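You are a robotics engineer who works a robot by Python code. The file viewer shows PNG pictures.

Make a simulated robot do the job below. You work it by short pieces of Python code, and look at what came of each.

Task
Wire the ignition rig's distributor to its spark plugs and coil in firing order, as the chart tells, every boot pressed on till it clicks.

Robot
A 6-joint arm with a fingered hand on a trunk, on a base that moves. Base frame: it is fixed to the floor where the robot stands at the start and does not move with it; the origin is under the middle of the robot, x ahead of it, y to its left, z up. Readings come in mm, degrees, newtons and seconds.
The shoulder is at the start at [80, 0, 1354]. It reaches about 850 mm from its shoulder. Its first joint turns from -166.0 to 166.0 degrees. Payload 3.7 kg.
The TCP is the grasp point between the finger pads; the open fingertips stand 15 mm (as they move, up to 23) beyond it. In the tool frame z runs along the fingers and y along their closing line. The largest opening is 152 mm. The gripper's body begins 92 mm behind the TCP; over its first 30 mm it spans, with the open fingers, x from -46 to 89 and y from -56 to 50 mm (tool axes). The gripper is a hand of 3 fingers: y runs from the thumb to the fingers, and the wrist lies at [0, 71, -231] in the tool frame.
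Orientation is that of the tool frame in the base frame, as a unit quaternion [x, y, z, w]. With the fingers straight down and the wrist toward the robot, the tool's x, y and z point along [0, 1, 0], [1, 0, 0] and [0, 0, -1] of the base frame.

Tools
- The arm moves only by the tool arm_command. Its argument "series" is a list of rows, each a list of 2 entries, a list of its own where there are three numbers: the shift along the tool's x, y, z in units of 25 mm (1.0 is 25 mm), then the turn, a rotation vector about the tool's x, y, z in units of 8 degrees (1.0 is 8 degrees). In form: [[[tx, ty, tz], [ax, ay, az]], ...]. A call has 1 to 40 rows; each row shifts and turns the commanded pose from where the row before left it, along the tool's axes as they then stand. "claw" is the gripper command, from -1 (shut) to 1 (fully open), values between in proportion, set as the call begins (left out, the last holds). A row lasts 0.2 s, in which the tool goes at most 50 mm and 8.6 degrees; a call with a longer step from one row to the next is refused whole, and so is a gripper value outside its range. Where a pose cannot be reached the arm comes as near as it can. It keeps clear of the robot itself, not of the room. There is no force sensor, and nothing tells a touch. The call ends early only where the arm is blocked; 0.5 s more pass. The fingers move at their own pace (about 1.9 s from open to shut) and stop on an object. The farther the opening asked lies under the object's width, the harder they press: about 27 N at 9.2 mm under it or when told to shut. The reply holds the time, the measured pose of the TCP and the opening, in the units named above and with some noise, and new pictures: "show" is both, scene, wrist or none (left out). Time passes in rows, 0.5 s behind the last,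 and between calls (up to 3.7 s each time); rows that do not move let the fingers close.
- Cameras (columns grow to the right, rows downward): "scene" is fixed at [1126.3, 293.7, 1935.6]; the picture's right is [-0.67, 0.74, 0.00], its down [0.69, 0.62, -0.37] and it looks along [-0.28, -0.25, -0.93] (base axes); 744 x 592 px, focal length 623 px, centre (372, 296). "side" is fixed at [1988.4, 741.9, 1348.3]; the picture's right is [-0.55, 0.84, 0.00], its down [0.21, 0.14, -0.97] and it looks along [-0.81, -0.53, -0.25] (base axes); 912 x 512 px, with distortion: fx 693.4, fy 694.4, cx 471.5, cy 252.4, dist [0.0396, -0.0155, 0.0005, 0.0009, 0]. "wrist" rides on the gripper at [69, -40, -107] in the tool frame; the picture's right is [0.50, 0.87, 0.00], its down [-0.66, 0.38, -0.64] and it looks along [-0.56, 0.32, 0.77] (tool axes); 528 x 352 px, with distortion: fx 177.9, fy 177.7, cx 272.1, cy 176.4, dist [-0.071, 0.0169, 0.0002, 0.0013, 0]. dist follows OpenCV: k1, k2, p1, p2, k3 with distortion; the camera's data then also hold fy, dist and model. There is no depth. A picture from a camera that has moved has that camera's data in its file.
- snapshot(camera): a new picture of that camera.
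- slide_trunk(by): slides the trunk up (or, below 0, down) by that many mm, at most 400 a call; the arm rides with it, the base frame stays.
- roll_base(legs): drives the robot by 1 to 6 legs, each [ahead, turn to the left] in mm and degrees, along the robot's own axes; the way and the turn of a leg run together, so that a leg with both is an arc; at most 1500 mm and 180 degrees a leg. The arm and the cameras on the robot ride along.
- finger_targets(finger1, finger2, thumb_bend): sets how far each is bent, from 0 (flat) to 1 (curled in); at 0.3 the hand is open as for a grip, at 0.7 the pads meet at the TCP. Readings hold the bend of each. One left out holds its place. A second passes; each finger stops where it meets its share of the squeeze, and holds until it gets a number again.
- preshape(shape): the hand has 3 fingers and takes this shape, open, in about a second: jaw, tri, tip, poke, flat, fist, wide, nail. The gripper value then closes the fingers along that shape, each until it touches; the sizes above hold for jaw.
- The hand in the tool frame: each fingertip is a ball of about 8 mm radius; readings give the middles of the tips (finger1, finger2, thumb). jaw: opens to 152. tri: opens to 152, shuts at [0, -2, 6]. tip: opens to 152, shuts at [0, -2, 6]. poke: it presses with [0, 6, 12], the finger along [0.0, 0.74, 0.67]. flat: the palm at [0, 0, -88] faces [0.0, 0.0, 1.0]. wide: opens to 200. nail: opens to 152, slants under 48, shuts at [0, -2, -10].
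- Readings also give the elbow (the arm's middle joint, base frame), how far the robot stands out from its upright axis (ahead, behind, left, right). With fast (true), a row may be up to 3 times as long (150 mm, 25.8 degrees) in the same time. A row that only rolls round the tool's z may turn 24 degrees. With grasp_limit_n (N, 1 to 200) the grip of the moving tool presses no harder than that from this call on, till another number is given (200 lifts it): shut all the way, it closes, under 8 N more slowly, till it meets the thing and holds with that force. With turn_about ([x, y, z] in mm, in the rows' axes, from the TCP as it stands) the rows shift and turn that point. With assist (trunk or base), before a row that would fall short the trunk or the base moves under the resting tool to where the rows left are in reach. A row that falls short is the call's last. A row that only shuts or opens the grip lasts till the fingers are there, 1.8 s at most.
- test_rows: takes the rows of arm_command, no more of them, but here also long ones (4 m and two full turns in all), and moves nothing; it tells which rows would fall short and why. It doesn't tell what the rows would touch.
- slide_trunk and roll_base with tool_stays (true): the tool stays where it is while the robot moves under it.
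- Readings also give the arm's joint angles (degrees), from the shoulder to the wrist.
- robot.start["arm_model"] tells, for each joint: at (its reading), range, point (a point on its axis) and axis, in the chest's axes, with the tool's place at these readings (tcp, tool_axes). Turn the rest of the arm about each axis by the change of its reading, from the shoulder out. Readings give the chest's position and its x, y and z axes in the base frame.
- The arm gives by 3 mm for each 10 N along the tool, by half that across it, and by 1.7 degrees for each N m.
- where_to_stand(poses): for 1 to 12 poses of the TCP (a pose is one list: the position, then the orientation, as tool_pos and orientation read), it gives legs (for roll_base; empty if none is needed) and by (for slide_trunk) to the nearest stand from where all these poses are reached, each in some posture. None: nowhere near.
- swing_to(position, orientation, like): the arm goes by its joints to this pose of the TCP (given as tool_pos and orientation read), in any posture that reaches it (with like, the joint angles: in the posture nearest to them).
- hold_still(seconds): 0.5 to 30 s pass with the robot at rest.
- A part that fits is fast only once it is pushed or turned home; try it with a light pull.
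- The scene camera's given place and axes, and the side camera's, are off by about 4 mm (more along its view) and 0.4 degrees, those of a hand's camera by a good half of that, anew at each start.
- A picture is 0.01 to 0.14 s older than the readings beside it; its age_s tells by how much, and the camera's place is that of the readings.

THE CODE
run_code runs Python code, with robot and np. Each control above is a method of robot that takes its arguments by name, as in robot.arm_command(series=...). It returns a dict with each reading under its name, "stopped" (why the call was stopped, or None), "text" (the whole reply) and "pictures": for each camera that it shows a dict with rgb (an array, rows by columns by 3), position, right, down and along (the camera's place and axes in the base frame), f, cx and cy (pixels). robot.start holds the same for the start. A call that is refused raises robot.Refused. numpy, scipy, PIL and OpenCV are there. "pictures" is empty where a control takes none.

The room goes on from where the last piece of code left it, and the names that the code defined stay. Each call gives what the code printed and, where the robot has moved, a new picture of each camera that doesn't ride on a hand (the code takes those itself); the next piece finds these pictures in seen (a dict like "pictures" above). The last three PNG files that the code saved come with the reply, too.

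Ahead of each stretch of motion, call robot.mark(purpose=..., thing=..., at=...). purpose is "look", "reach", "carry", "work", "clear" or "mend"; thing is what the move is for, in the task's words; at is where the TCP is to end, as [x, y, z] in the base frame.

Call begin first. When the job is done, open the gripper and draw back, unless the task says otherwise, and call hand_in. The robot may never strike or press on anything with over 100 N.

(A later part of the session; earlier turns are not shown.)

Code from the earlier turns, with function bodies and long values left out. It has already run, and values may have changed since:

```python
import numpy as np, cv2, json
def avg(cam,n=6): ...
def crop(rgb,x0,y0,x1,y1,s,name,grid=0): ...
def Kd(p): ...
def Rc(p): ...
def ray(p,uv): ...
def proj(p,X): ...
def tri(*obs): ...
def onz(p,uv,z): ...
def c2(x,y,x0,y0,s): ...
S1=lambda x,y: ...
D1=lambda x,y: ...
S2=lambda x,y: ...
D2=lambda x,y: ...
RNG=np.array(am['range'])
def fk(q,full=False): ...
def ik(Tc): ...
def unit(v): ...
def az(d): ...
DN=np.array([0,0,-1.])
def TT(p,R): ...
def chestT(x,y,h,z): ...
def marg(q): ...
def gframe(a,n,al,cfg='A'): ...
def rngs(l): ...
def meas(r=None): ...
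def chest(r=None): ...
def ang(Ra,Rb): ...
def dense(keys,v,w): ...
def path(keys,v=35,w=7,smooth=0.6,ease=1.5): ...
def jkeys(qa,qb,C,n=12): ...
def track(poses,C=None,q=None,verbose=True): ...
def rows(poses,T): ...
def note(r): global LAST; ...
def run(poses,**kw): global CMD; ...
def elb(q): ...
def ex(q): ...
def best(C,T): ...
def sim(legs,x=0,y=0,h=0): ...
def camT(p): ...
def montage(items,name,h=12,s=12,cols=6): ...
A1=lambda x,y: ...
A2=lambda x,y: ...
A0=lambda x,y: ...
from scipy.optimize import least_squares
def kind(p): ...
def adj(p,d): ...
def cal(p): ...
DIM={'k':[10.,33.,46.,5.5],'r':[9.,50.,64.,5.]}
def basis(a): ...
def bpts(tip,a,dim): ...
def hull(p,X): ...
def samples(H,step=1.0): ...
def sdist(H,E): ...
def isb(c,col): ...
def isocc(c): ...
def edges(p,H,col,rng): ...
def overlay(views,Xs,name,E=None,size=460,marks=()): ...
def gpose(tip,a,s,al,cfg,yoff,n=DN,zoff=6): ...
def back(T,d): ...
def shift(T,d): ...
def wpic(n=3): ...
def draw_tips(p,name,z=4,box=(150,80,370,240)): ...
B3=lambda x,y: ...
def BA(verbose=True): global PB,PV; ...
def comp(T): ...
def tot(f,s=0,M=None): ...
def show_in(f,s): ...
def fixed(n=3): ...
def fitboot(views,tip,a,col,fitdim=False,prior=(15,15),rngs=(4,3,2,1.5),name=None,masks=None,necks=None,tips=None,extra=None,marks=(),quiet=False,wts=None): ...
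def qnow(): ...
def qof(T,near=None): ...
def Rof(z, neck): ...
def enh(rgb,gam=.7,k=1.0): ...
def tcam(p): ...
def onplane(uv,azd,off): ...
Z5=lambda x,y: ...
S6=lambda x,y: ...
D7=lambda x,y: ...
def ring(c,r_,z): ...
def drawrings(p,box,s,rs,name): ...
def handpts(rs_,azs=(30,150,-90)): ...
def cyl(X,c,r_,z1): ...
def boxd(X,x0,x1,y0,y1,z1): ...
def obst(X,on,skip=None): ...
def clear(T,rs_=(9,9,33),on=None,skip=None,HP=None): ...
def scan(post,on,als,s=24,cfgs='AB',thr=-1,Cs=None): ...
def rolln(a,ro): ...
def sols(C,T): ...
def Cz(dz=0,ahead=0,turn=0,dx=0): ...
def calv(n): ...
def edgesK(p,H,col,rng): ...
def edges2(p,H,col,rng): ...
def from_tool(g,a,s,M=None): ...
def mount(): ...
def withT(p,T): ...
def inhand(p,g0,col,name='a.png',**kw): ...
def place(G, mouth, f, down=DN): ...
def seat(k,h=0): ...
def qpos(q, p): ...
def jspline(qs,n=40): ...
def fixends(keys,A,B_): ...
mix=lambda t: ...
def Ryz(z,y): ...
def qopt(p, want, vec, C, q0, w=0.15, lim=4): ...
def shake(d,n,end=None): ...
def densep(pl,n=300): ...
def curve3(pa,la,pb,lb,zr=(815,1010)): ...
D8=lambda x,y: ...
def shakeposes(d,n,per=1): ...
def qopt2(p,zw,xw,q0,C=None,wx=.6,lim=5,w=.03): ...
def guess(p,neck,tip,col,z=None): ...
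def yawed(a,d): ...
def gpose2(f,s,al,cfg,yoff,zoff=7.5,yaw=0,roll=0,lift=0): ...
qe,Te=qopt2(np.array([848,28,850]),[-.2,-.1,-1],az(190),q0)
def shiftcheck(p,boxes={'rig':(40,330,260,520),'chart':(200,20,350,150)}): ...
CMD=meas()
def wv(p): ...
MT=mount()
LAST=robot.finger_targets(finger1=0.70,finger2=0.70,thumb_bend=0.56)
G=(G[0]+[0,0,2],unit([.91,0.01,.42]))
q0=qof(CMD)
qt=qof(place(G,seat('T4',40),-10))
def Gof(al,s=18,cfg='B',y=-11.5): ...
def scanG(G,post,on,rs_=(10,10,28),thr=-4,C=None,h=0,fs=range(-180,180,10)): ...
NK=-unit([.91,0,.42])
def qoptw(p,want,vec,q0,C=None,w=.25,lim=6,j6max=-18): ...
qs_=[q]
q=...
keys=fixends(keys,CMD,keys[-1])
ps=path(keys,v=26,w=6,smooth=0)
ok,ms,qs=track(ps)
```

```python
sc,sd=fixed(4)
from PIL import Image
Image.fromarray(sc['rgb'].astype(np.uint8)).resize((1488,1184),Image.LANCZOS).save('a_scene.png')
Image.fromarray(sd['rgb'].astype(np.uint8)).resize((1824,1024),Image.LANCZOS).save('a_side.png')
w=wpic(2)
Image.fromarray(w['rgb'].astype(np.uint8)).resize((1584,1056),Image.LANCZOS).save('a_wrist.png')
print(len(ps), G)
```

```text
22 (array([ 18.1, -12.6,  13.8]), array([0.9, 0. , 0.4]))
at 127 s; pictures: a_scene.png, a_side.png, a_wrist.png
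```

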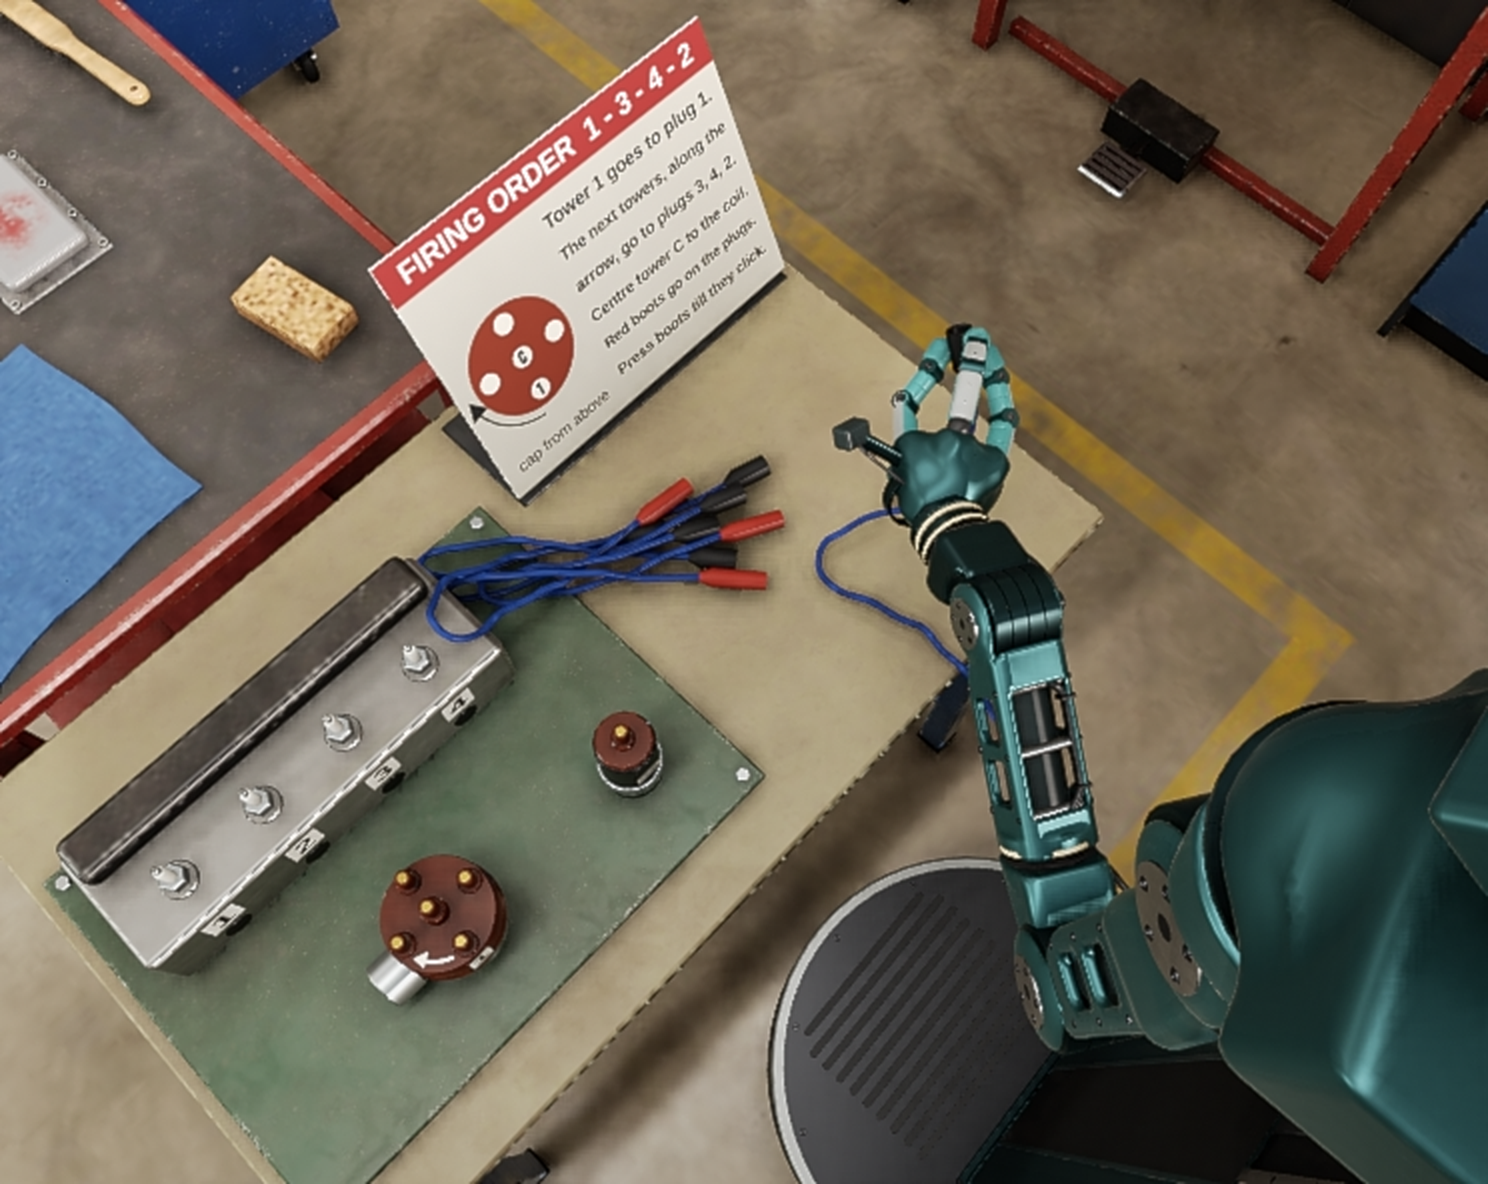

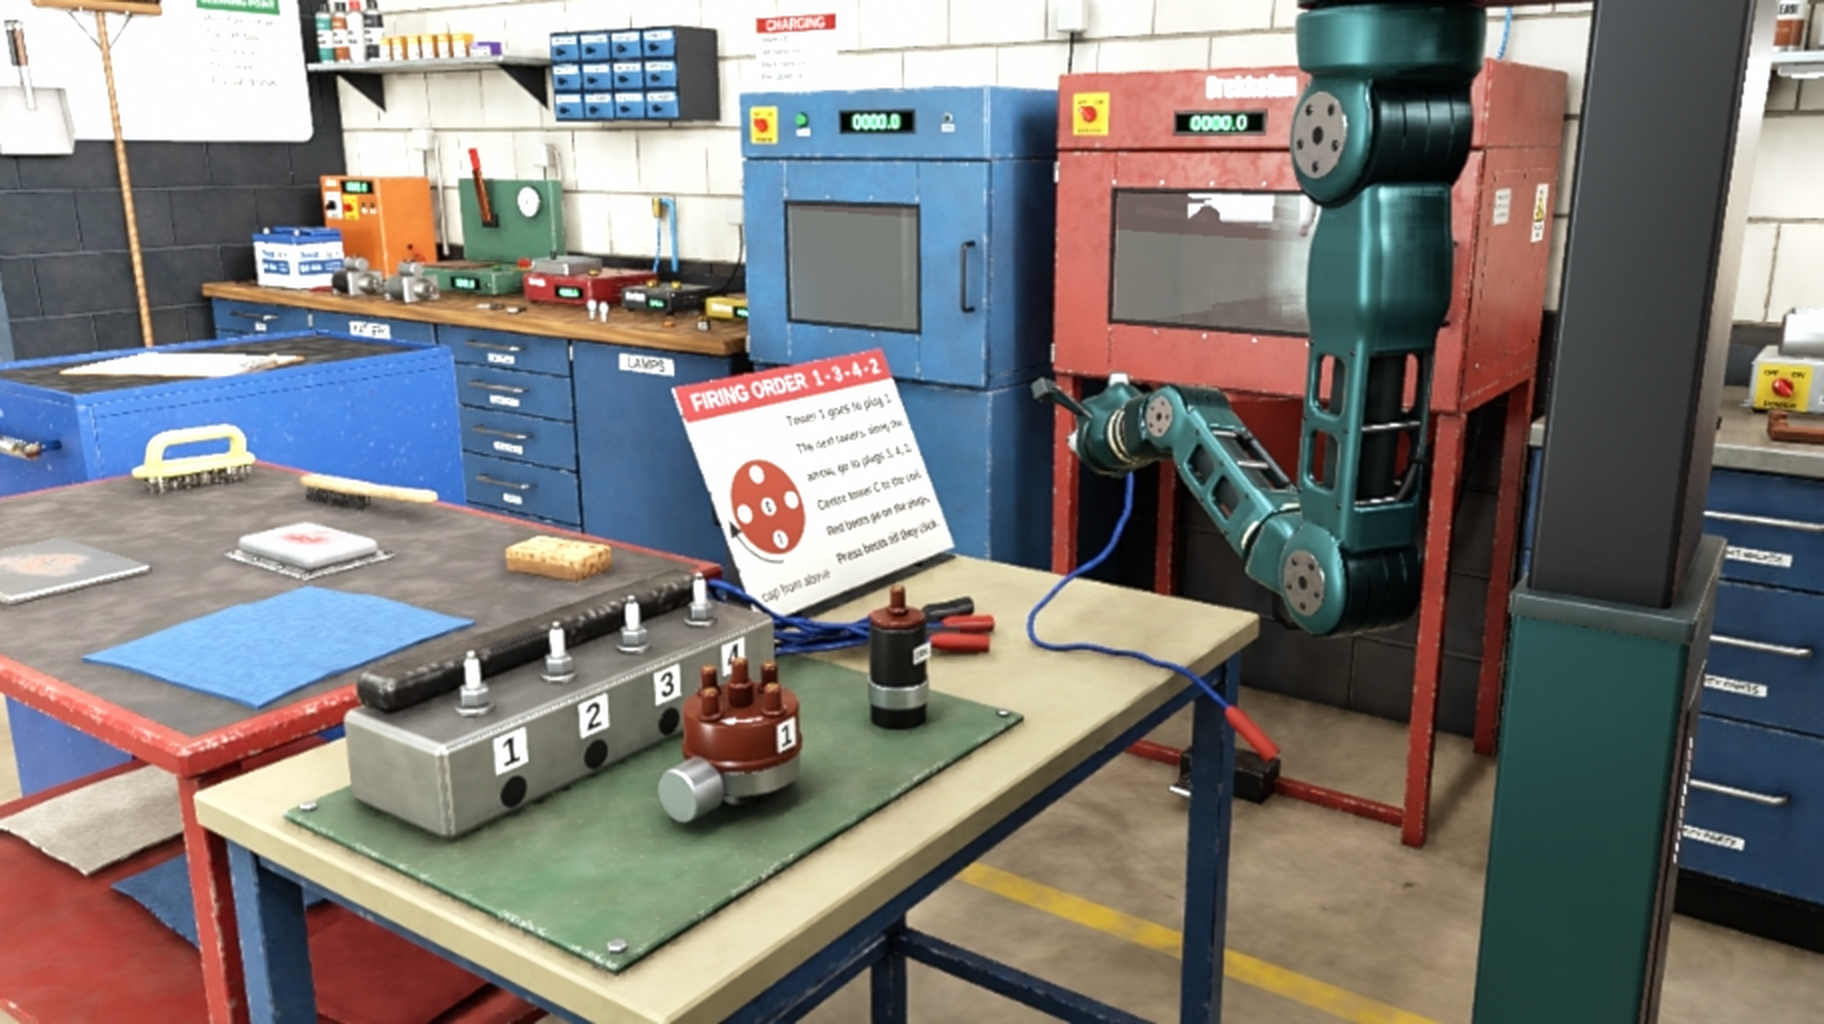

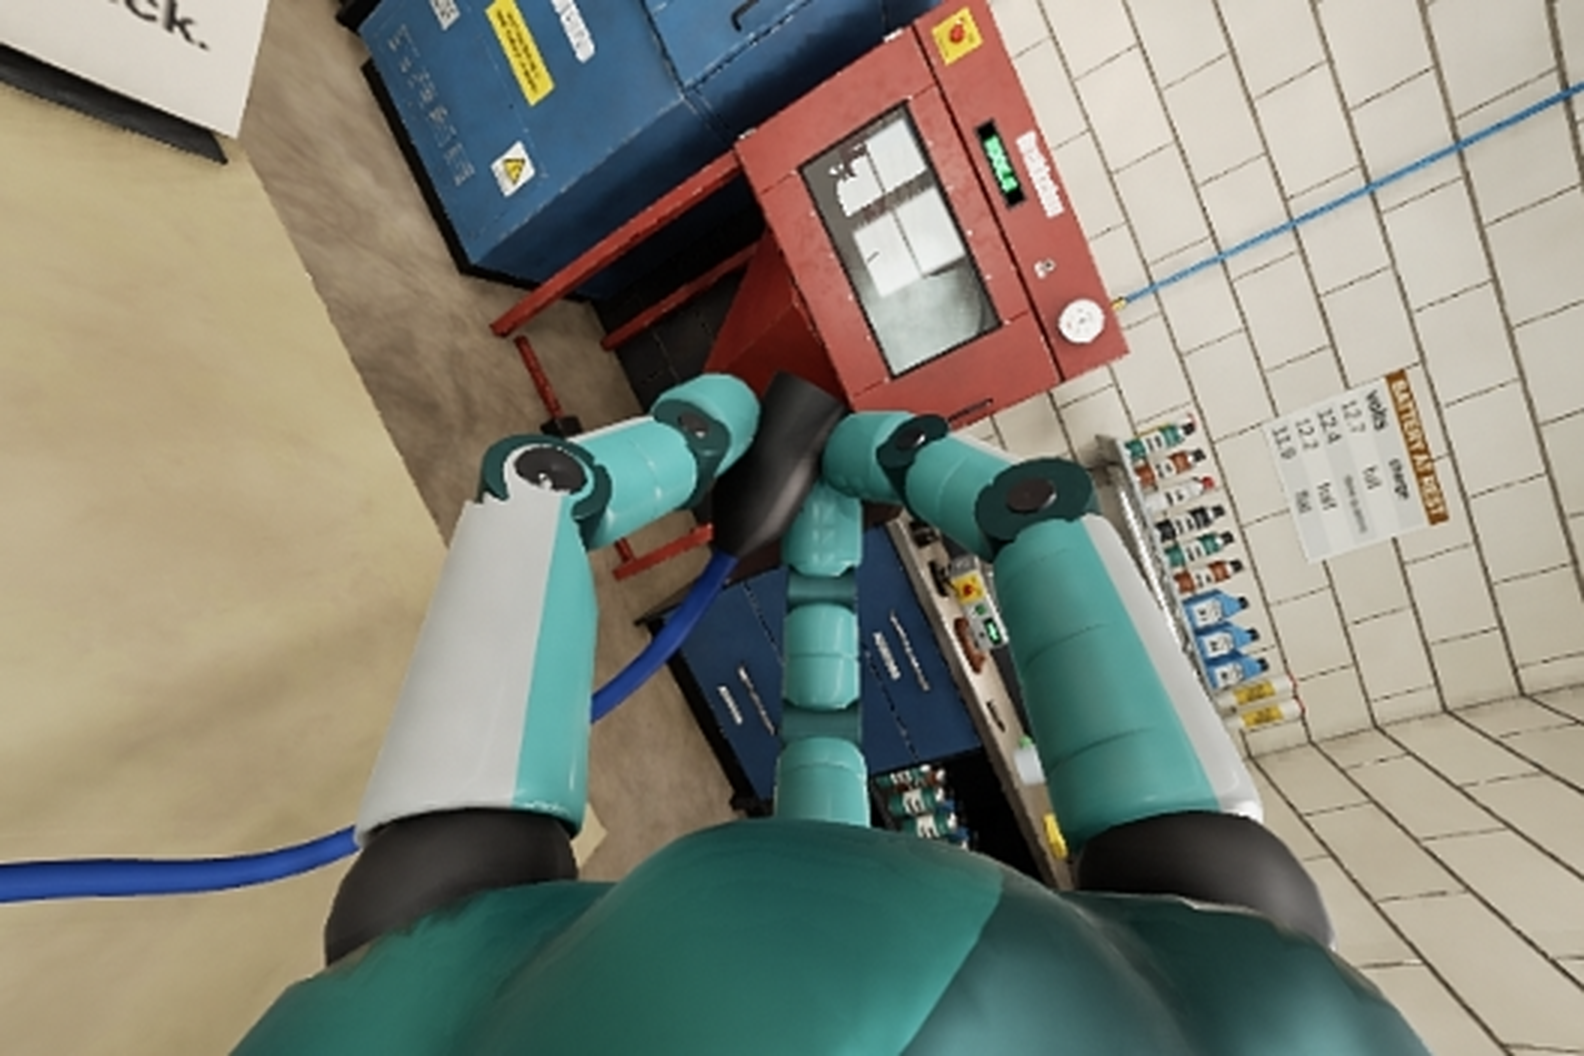

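```python
print(np.round([p[:3,3] for p in ps],0))
print(np.round(CMD,3)); print(np.round(meas(),3))
```

```text
[[ 590.   65. 1067.]
 [ 591.   80. 1086.]
 [ 592.   95. 1107.]
 [ 594.  111. 1127.]
 [ 596.  128. 1147.]
 [ 598.  144. 1166.]
 [ 594.  156. 1177.]
 [ 587.  173. 1191.]
 [ 585.  187. 1206.]
 [ 585.  199. 1221.]
 [ 588.  209. 1236.]
 [ 594.  216. 1252.]
 [ 602.  222. 1267.]
 [ 611.  224. 1281.]
 [ 622.  223. 1296.]
 [ 627.  219. 1320.]
 [ 629.  218. 1346.]
 [ 629.  220. 1372.]
 [ 630.  225. 1394.]
 [ 630.  230. 1411.]
 [ 630.  233. 1422.]
 [ 629.  235. 1425.]]
[[   0.2   -0.4   -0.9  590. ]
 [  -0.5    0.8   -0.5   60. ]
 [   0.9    0.5    0.  1060. ]
 [   0.     0.     0.     1. ]]
[[   0.2   -0.4   -0.9  590.9]
 [  -0.5    0.8   -0.5   60. ]
 [   0.9    0.5    0.  1059.3]
 [   0.     0.     0.     1. ]]
at 127 s; pictures: none, as the robot has not moved
```

```python
track(ps)
robot.mark(purpose="carry",thing="first plug lead (black boot), lifted clear of the table edge",at=[629,235,1425])
r=run(ps)
print(r['stopped'],meas()[:3,3],LAST['joint angles'],LAST['fingertips'])
sc,sd=fixed(3)
Image.fromarray(sd['rgb'].astype(np.uint8)).resize((1824,1024),Image.LANCZOS).save('a_side.png')
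```

```text
rows 22 maxstep 9.5 minmarg 6.0 end [ 21.2  19.8   0.  141.  -74.6 -49.5  95.5]
t 131.8 pos [632.1, 233.5, 1425.3] dev [ 2.7 -1.1  0.5] ang [-0.  0.  0.] q [20.9, 19.8, 0.0, 141.0, -74.7, -49.6, 95.4] stopped None
None [ 632.1  233.5 1425.3] [20.9, 19.8, 0.0, 141.0, -74.7, -49.6, 95.4] [[8.5, 3.6, 6.8], [-7.9, 5.2, 6.8], [0.1, -26.6, 10.9]]
at 134 s; pictures: scene, side, a_side.png
```

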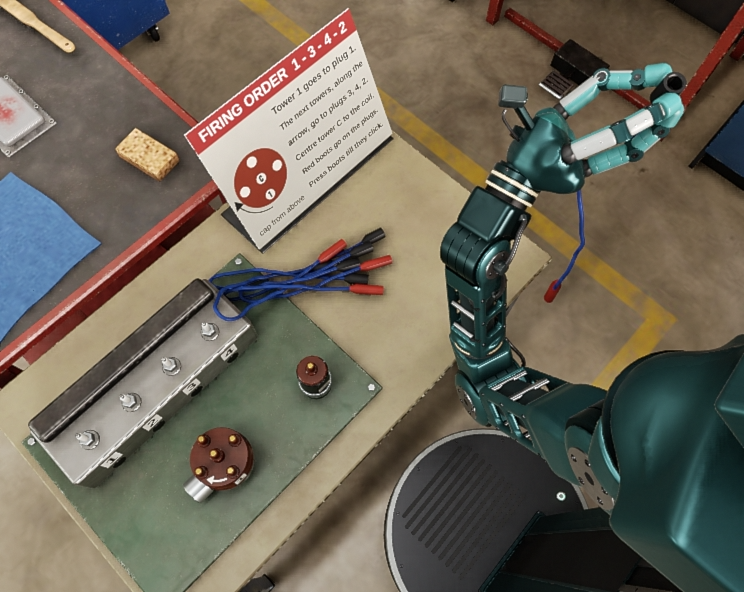

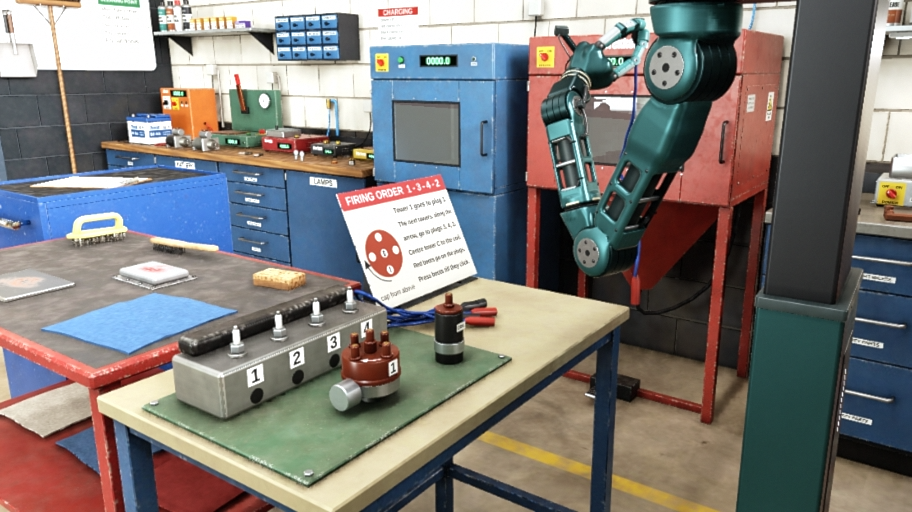

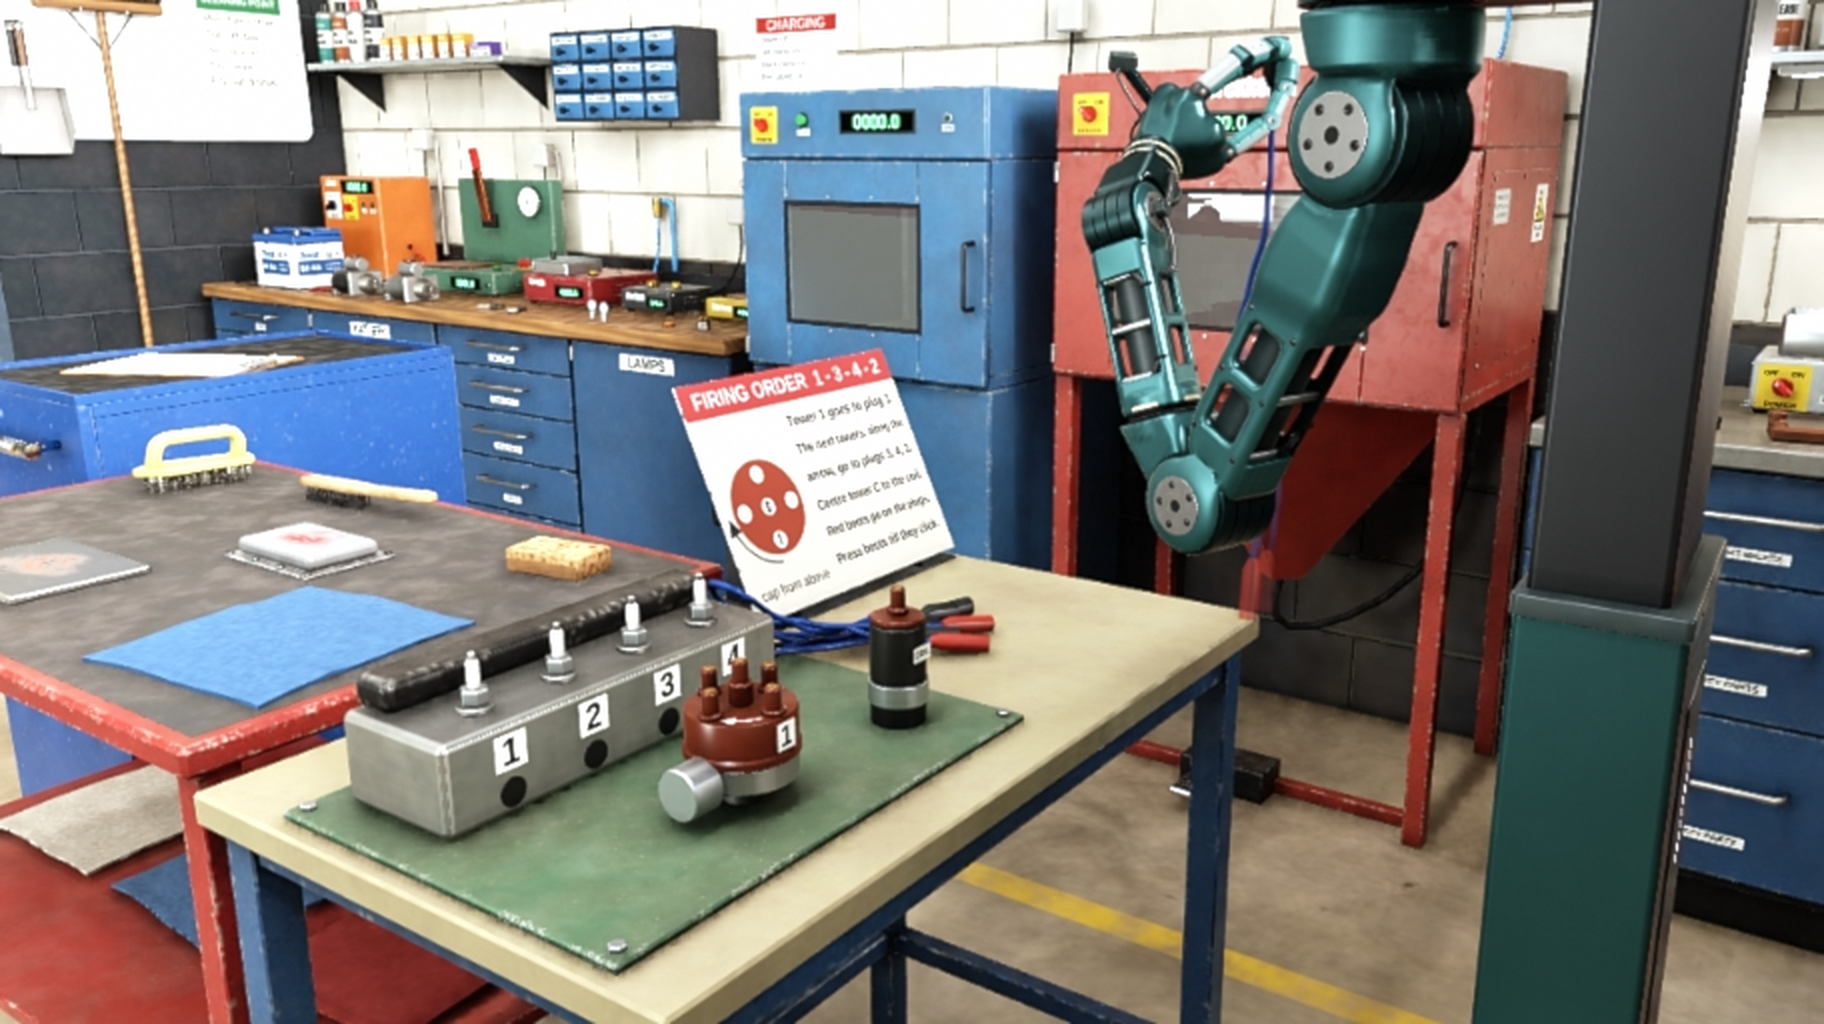

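```python
sc,sd=fixed(5); w=wpic(3); M=meas()
crop(sc['rgb'],630,50,700,120,14,'a.png',10)
crop(sd['rgb'],605,5,665,65,16,'b.png',10)
crop(w['rgb'],210,100,330,220,8,'c.png',10)
tipb=M[:3,:3]@G[0]+M[:3,3]; ab=M[:3,:3]@G[1]
print(tipb,ab,proj(sc,tipb),proj(sd,tipb),[proj(sc,M[:3,:3]@np.array(f)+M[:3,3]) for f in LAST['fingertips']])
```

```text
[ 626.8  226.7 1449.8] [0.3 0.  1. ] [667.1  80.6] [634.1  15.8] [array([666.4, 101.7]), array([669.2, 108.1]), array([661.8,  75.5])]
at 139 s; pictures: a.png, b.png, c.png
```

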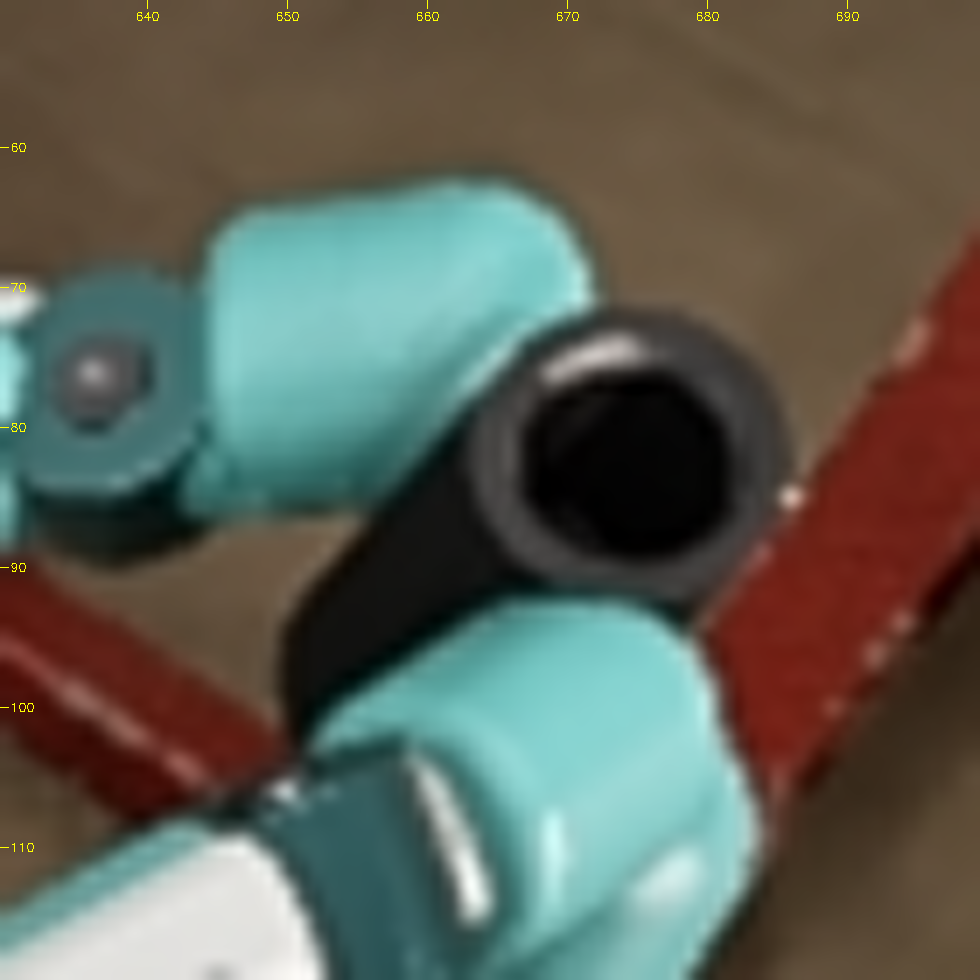

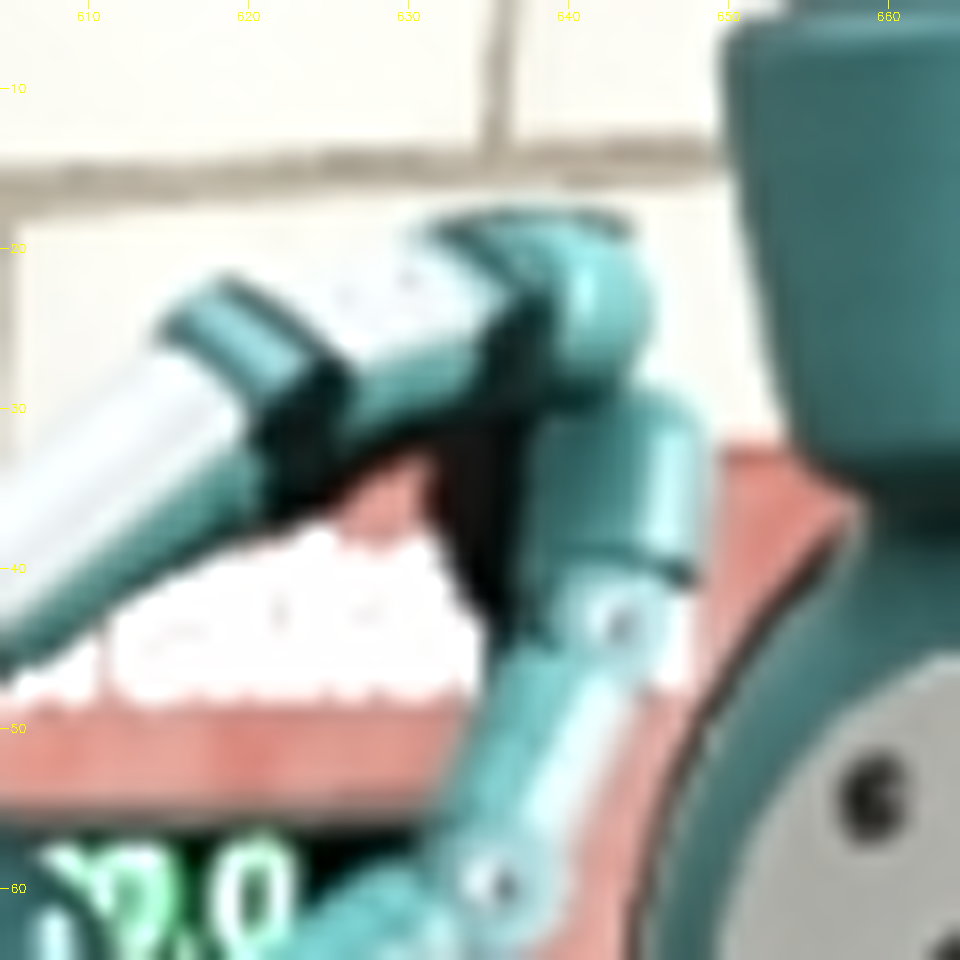

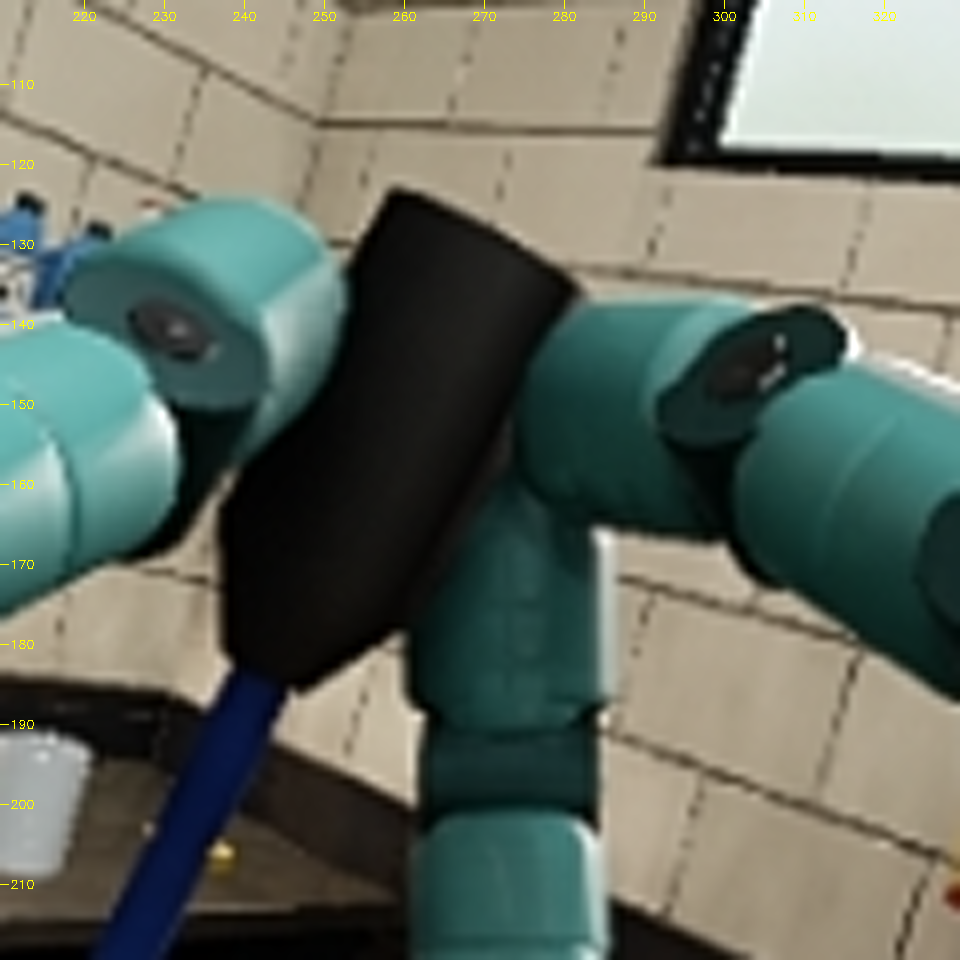

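```python
def offv(p,d):
    q=dict(p); q['cx']=p['cx']+d[0]; q['cy']=p['cy']+d[1]; return q
def relv(p,M):
    # the view in the tool's frame
    T=np.linalg.inv(M)@TT(p['position'],np.array([p['right'],p['down'],p['along']]).T); return withT(p,T)
def fitheld(w,others,G0,col,offs,name='a.png',rngs=(3,2,1.5,1.2),tips=None,masks=None,prior=(6,12),op=3.,wts=None):
    M=w['tool']; V=[withT(w,MT)]+[relv(p,M) for p in others]; dim=np.array(DIM[col]); tip,a=np.array(G0[0],float),unit(G0[1]); u,v=basis(a); mid=tip-a*dim[2]/2; wts=wts or [1]*len(V)
    x=np.r_[np.zeros(5),np.ravel(offs)]; x0=x.copy()
    def un(x):
        aa=unit(a+np.radians(x[3])*u+np.radians(x[4])*v); return mid+x[:3]+aa*dim[2]/2,aa,dim
    def vs(x): return [V[0]]+[offv(p,x[5+2*i:7+2*i]) for i,p in enumerate(V[1:])]
    for rg in rngs:
        EO=[edges2(p,hull(p,bpts(*un(x))),col,rg) for p in vs(x)]
        if masks: EO=[(e[m(e)],o[m(e)]) if m and len(e) else (e,o) for (e,o),m in zip(EO,masks)]
        def f(x):
            X=bpts(*un(x)); o=[x[:3]/prior[0]*3,x[3:5]/prior[1]*3,(x[5:]-x0[5:])/op]; W=vs(x)
            for p,(e,oc),w_ in zip(W,EO,wts):
                if len(e): d=sdist(hull(p,X),e); o.append(w_*np.where(oc&(d<0),.08*d,d)/.5)
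            for i,uv in (tips or {}).items(): o+= [(proj(W[i],un(x)[0])-uv)/.5]*4
            return np.concatenate(o)
        x=least_squares(f,x,loss='cauchy',f_scale=2).x
    t,aa,_=un(x); overlay(vs(x),[bpts(*un(x))],name,[e for e,o in EO],marks=[t])
    ft=np.array(LAST['fingertips']); d=ft-t; s=-d@aa; rad=np.linalg.norm(d+np.outer(s,aa),axis=1); n=unit(np.array([0,0,1.])-aa*aa[2])
    print('mouth',t,'axis',aa*100,'tilt',round(np.degrees(np.arcsin(aa[2])),1),'s',s,'dist',rad,'h',(d+np.outer(s,aa))@n,'offs',x[5:]); return t,aa
G1=fitheld(w,[sc],G,'k',[[7,1.5]],tips={1:(674.3,82.2)})
G2=fitheld(w,[sc],G1,'k',[[7,1.5]],tips={1:(674.3,82.2)})
```

```text
mouth [ 14.6 -11.6  19. ] axis [86.5  5.5 49.9] tilt 29.9 s [10.5 24.6 17.4] dist [17.5 18.1 14.1] h [-8.   0.1  0.7] offs [1.2 2.3]
mouth [ 14.5 -11.5  19.2] axis [86.3  5.4 50.3] tilt 30.2 s [10.5 24.6 17.4] dist [17.5 18.1 14.1] h [-8.2 -0.   0.5] offs [1.  2.4]
at 139 s; pictures: a.png
```

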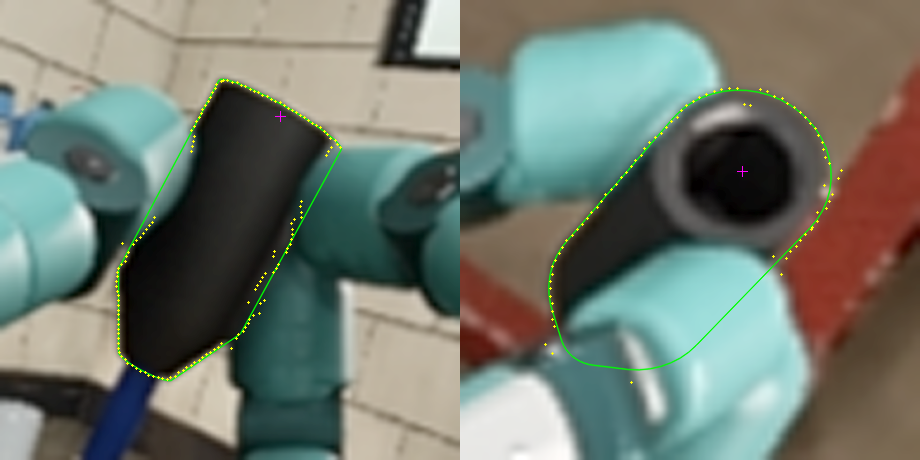

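```python
G=G2
crop(sc['rgb'],520,260,590,330,8,'a.png',10); crop(sd['rgb'],600,260,670,330,8,'b.png',10)
for f in (20,25,30,35,40,45):
    T=place(G,seat('T3',0),f); print(f,clear(T,(9,9,27),skip='T3'),[np.round(q) for q in sols(chest(),T)])
scanG(G,'T3',set(),thr=-8); scanG(G,'T4',set(),thr=-8); scanG(G,'T2',set(),thr=-8); scanG(G,'T1',set(),thr=-8)
```

```text
20 (-1.4, 'cap', 'f1') []
25 (-1.4, 'cap', 'f1') []
30 (-1.3, 'cap', 'f1') [array([ -8.,  31.,   0.,  59.,  68., -70., 165.])]
35 (-0.9, 'cap', 'f1') [array([ -8.,  36.,   0.,  50.,  70., -73., 159.])]
40 (0.0, 'cap', 'f1') [array([ -8.,  42.,   0.,  38.,  71., -76., 152.])]
45 (0.6, 'cap', 'f1') []
T3 -90:-6(T2,f1)J-23 -80:-2(ped,f1)J-31 0:-6(T4,f1)J19/-160 30:-2(cap,f1)J165 40:-0(cap,f1)J151
T4 -90:-6(T1,f1)J-27 -80:-2(cap,f1)J-33 -70:-2(cap,f1)J-39 -60:-2(cap,f1)J-46 -50:-1(cap,f1)J-55 -40:1(cap,f1)J109/-70 -30:-7(coilbody,cam)J-94 0:4(cap,f1)J17/-162 40:6(cap,f1)J160 50:5(block,cam)J148
T2 -90:3(C,th)J-19 -80:-1(C,th)J-27 -70:-6(C,th)J-34 -30:-3(C,th)J102/-77 0:-6(T1,f1)J28/-151 10:-2(ped,f1)J13/-166
T1 -80:4(cap,f1)J-30 -70:5(cap,f1)J-36 -60:5(cap,f1)J-42 -50:6(cap,f1)J-49 -40:6(cap,f1)J-60 -30:6(cap,f1)J101/-78 -20:6(ped,th)J-106 -10:4(ped,th)J44/-135 0:2(ped,th)J25/-154 10:-2(C,th)J-167 60:-3(C,th)J143
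at 139 s; pictures: a.png, b.png
```

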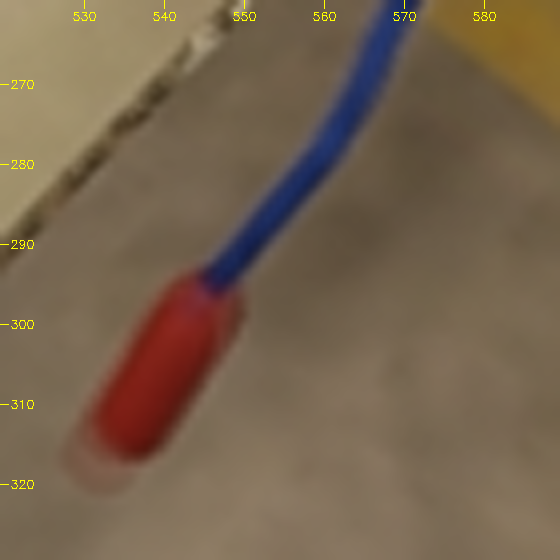

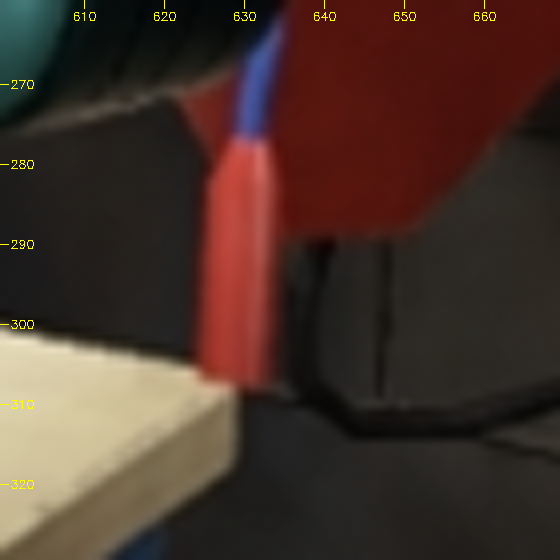

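```python
print(tri((sc,(535,313)),(sd,(629,307))))
q0=qnow(); C=chest()
TA=place(G,seat('T3',62),35); qe=sols(C,TA)[0]; print(qe)
def wq(j5,j6,j7,p):
    q=q0.copy(); q[4:]=[j5,j6,j7]; return qpos(q,np.array(p,float))
W=[q0,wq(-50,-52,104,(695,150,1435)),wq(-15,-50,122,(775,125,1350)),wq(25,-58,140,(905,135,1190)),wq(55,-66,152,(1080,135,1075)),wq(66,-72,157,(1175,75,1030)),qe]
for q in W:
    T=C@fk(q); print(q,T[:3,3],'z',T[:3,2],'axis',T[:3,:3]@G[1],'ex',round(ex(q)),clear(T,(9,9,27)))
keys=fixends(jspline(W,60),CMD,TA); ps=path(keys,v=36,w=8); ok,ms,qq=track(ps)
print(min(clear(T,(9,9,27)) for T in ps)); print(np.round([p[:3,3] for p in ps]))
print(robot.test_rows(series=rows(ps[:40],CMD))['text'])
```

```text
(array([639.1, 253.3, 865.6]), [np.float64(0.7164411836563384), np.float64(0.7164411836563731)])
Traceback (most recent call last):
  File "code85", line 3, in <module>
    TA=place(G,seat('T3',62),35); qe=sols(C,TA)[0]; print(qe)
                                     ~~~~~~~~~~^^^
IndexError: list index out of range
at 139 s; pictures: none, as the robot has not moved
```

```python
print(RNG)
for f in (26,29,32,35,38):
    for h in (0,25,45,62,80):
        T=place(G,seat('T3',h),f); print(f,h,[np.round(q) for q in ik(np.linalg.inv(C)@T) if q[3]>0 and abs(q[6])>100][:2])
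```

```text
[[-164.  164.]
 [ -66.  124.]
 [   0.    0.]
 [   2.  147.]
 [-164.  164.]
 [-115.   55.]
 [-172.  172.]]
26 0 [array([ -8.,  28.,   0.,  65.,  66., -67., 170.])]
26 25 []
26 45 []
26 62 []
26 80 []
29 0 [array([ -8.,  30.,   0.,  61.,  68., -69., 166.])]
29 25 []
29 45 []
29 62 []
29 80 []
32 0 [array([ -8.,  33.,   0.,  56.,  69., -71., 163.])]
32 25 [array([ -8.,  32.,   0.,  62.,  67., -74., 169.])]
32 45 []
32 62 []
32 80 []
35 0 [array([ -8.,  36.,   0.,  50.,  70., -73., 159.])]
35 25 [array([ -8.,  35.,   0.,  57.,  68., -75., 166.])]
35 45 [array([ -8.,  35.,   0.,  62.,  67., -77., 170.])]
35 62 []
35 80 []
38 0 [array([ -8.,  40.,   0.,  43.,  71., -75., 155.])]
38 25 [array([ -8.,  38.,   0.,  52.,  69., -77., 162.])]
38 45 [array([ -8.,  38.,   0.,  57.,  68., -79., 166.])]
38 62 [array([ -8.,  38.,   0.,  61.,  67., -80., 170.])]
38 80 []
at 139 s; pictures: none, as the robot has not moved
```

```python
TA=place(G,seat('T3',45),38); qe=sols(C,TA)[0]; print(qe,TA[:3,3])
def wq(j5,j6,j7,p):
    q=q0.copy(); q[4:]=[j5,j6,j7]; return qpos(q,np.array(p,float))
W=[q0,wq(-50,-52,104,(695,150,1430)),wq(-15,-50,122,(775,125,1345)),wq(25,-58,142,(905,135,1190)),wq(55,-68,156,(1080,135,1080)),wq(65,-77,163,(1178,60,1030)),wq(67,-79,166,TA[:3,3]+[0,8,22]),qe]
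for q in W:
    T=C@fk(q); print(q,T[:3,3],'z',T[:3,2],'axis',T[:3,:3]@G[1],'ex',round(ex(q)),clear(T,(9,9,27)))
keys=fixends(jspline(W,80),CMD,TA); ps=path(keys,v=36,w=8,ease=2.5); ok,ms,qq=track(ps)
print([clear(T,(9,9,27))[0] for T in ps]); print(np.round([p[:3,3] for p in ps]))
print(robot.test_rows(series=rows(ps[:40],CMD))['text'])
```

```text
[ -7.9  37.7   0.   57.   68.  -78.8 166.5] [1182.5   -5.   980.2]
[ 20.9  19.8   0.  141.  -74.7 -49.6  95.4] [ 630.2  233.8 1424.6] z [-0.6  0.5  0.6] axis [0.2 0.1 1. ] ex 219 (335.0, 'coil', 'wrist')
[  2.1  23.5   0.  153.2 -50.  -52.  104. ] [ 695.  150. 1430.] z [-0.9  0.   0.4] axis [-0.2  0.5  0.8] ex 248 (345.5, 'coil', 'wrist')
[  0.9   0.2   0.  171.5 -15.  -50.  122. ] [ 775.  125. 1345.] z [-0.7 -0.7  0.1] axis [-0.7  0.2  0.7] ex 116 (362.1, 'coil', 'wrist')
[  9.6 -22.1   0.  175.7  25.  -58.  142. ] [ 905.  135. 1190.] z [-0.1 -0.9 -0.5] axis [-0.8 -0.5  0.1] ex -15 (242.2, 'coil', 'f2')
[  0.4 -12.6   0.  151.5  55.  -68.  156. ] [1080.  135. 1080.] z [ 0.6 -0.4 -0.7] axis [-0.3 -0.8 -0.5] ex 40 (140.8, 'coil', 'f1')
[ -9.7  16.2   0.  108.   65.  -77.  163. ] [1178.   60. 1030.] z [ 0.7  0.2 -0.7] axis [ 0.  -0.6 -0.8] ex 207 (70.3, 'C', 'f1')
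[ -8.4  31.5   0.   75.4  67.  -79.  166. ] [1182.5    3.  1002.2] z [ 0.7  0.4 -0.6] axis [ 0.  -0.2 -1. ] ex 286 (40.9, 'C', 'f1')
[ -7.9  37.7   0.   57.   68.  -78.8 166.5] [1182.6   -5.   980.2] z [ 0.7  0.5 -0.5] axis [-0. -0. -1.] ex 314 (22.2, 'p4', 'cam')
  no ik at 4 [ 666.6  180.9 1430.3]
  no ik at 5 [ 677.3  168.3 1430.1]
  no ik at 6 [ 687.   158.  1429.9]
  no ik at 7 [ 694.7  151.  1429.5]
  no ik at 8 [ 701.9  146.7 1425.7]
  no ik at 9 [ 711.2  143.5 1416.2]
  no ik at 10 [ 722.8  140.7 1402.3]
  no ik at 11 [ 736.5  137.8 1385.9]
  no ik at 12 [ 752.   133.7 1368.4]
  no ik at 13 [ 769.2  127.7 1350.2]
  no ik at 14 [ 786.7  121.  1329.5]
  no ik at 15 [ 802.8  117.1 1304.8]
  no ik at 16 [ 818.2  116.9 1277.9]
  no ik at 17 [ 834.1  119.6 1251.3]
  no ik at 18 [ 851.9  124.4 1226.9]
  no ik at 19 [ 872.9  129.9 1206.9]
  no ik at 20 [ 898.   134.1 1193. ]
  no ik at 21 [ 925.8  135.2 1182.3]
  no ik at 22 [ 953.6  134.2 1169.2]
  no ik at 23 [ 980.6  133.  1153.5]
  no ik at 24 [1006.5  132.6 1136.8]
  no ik at 25 [1031.4  133.3 1119.4]
  no ik at 26 [1054.8  134.5 1101.5]
  no ik at 27 [1076.7  134.5 1082.7]
rows 38 maxstep 122.8 minmarg 1.5 end [ -7.9  37.7   0.   57.   68.  -78.8 166.5]
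[335.4, 335.1, 334.9, 335.2, 336.2, 338.2, 341.4, 345.8, 349.2, 350.5, 351.7, 354.1, 357.8, 361.4, 364.6, 346.5, 322.1, 300.0, 281.1, 262.4, 245.8, 232.1, 214.9, 198.0, 181.8, 167.7, 154.2, 141.9, 129.4, 116.4, 104.8, 80.4, 60.7, 48.9, 40.9, 33.6, 25.0, 22.1]
[[ 631.  232. 1425.]
 [ 637.  223. 1427.]
 [ 646.  209. 1429.]
 [ 656.  195. 1430.]
 [ 667.  181. 1430.]
 [ 677.  168. 1430.]
 [ 687.  158. 1430.]
 [ 695.  151. 1429.]
 [ 702.  147. 1426.]
 [ 711.  144. 1416.]
 [ 723.  141. 1402.]
 [ 736.  138. 1386.]
 [ 752.  134. 1368.]
 [ 769.  128. 1350.]
 [ 787.  121. 1330.]
 [ 803.  117. 1305.]
 [ 818.  117. 1278.]
 [ 834.  120. 1251.]
 [ 852.  124. 1227.]
 [ 873.  130. 1207.]
 [ 898.  134. 1193.]
 [ 926.  135. 1182.]
 [ 954.  134. 1169.]
 [ 981.  133. 1154.]
 [1007.  133. 1137.]
 [1031.  133. 1119.]
 [1055.  135. 1102.]
 [1077.  135. 1083.]
 [1098.  130. 1064.]
 [1122.  118. 1049.]
 [1147.   99. 1040.]
 [1169.   73. 1033.]
 [1180.   45. 1024.]
 [1182.   22. 1014.]
 [1182.    6. 1003.]
 [1183.   -3.  991.]
 [1183.   -5.  983.]
 [1182.   -5.  980.]]
would fall short: row 6, 7, 8, 9, 10, 11, 12, 13, 14, 15, 16, 17, 18, 19, 21 (row 6: joint 3 at its end (1 is at the shoulder); short by 13.0 mm and 6.0 degrees; another posture of the arm reaches the last pose; with assist the robot looks for a place from which the rows are in reach)
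fingertips at the last pose, as now bent (base frame): [[1183.0, -4.0, 970.0], [1188.0, 2.0, 983.0], [1209.0, -23.0, 976.0]]
at 139 s; pictures: scene, side
```

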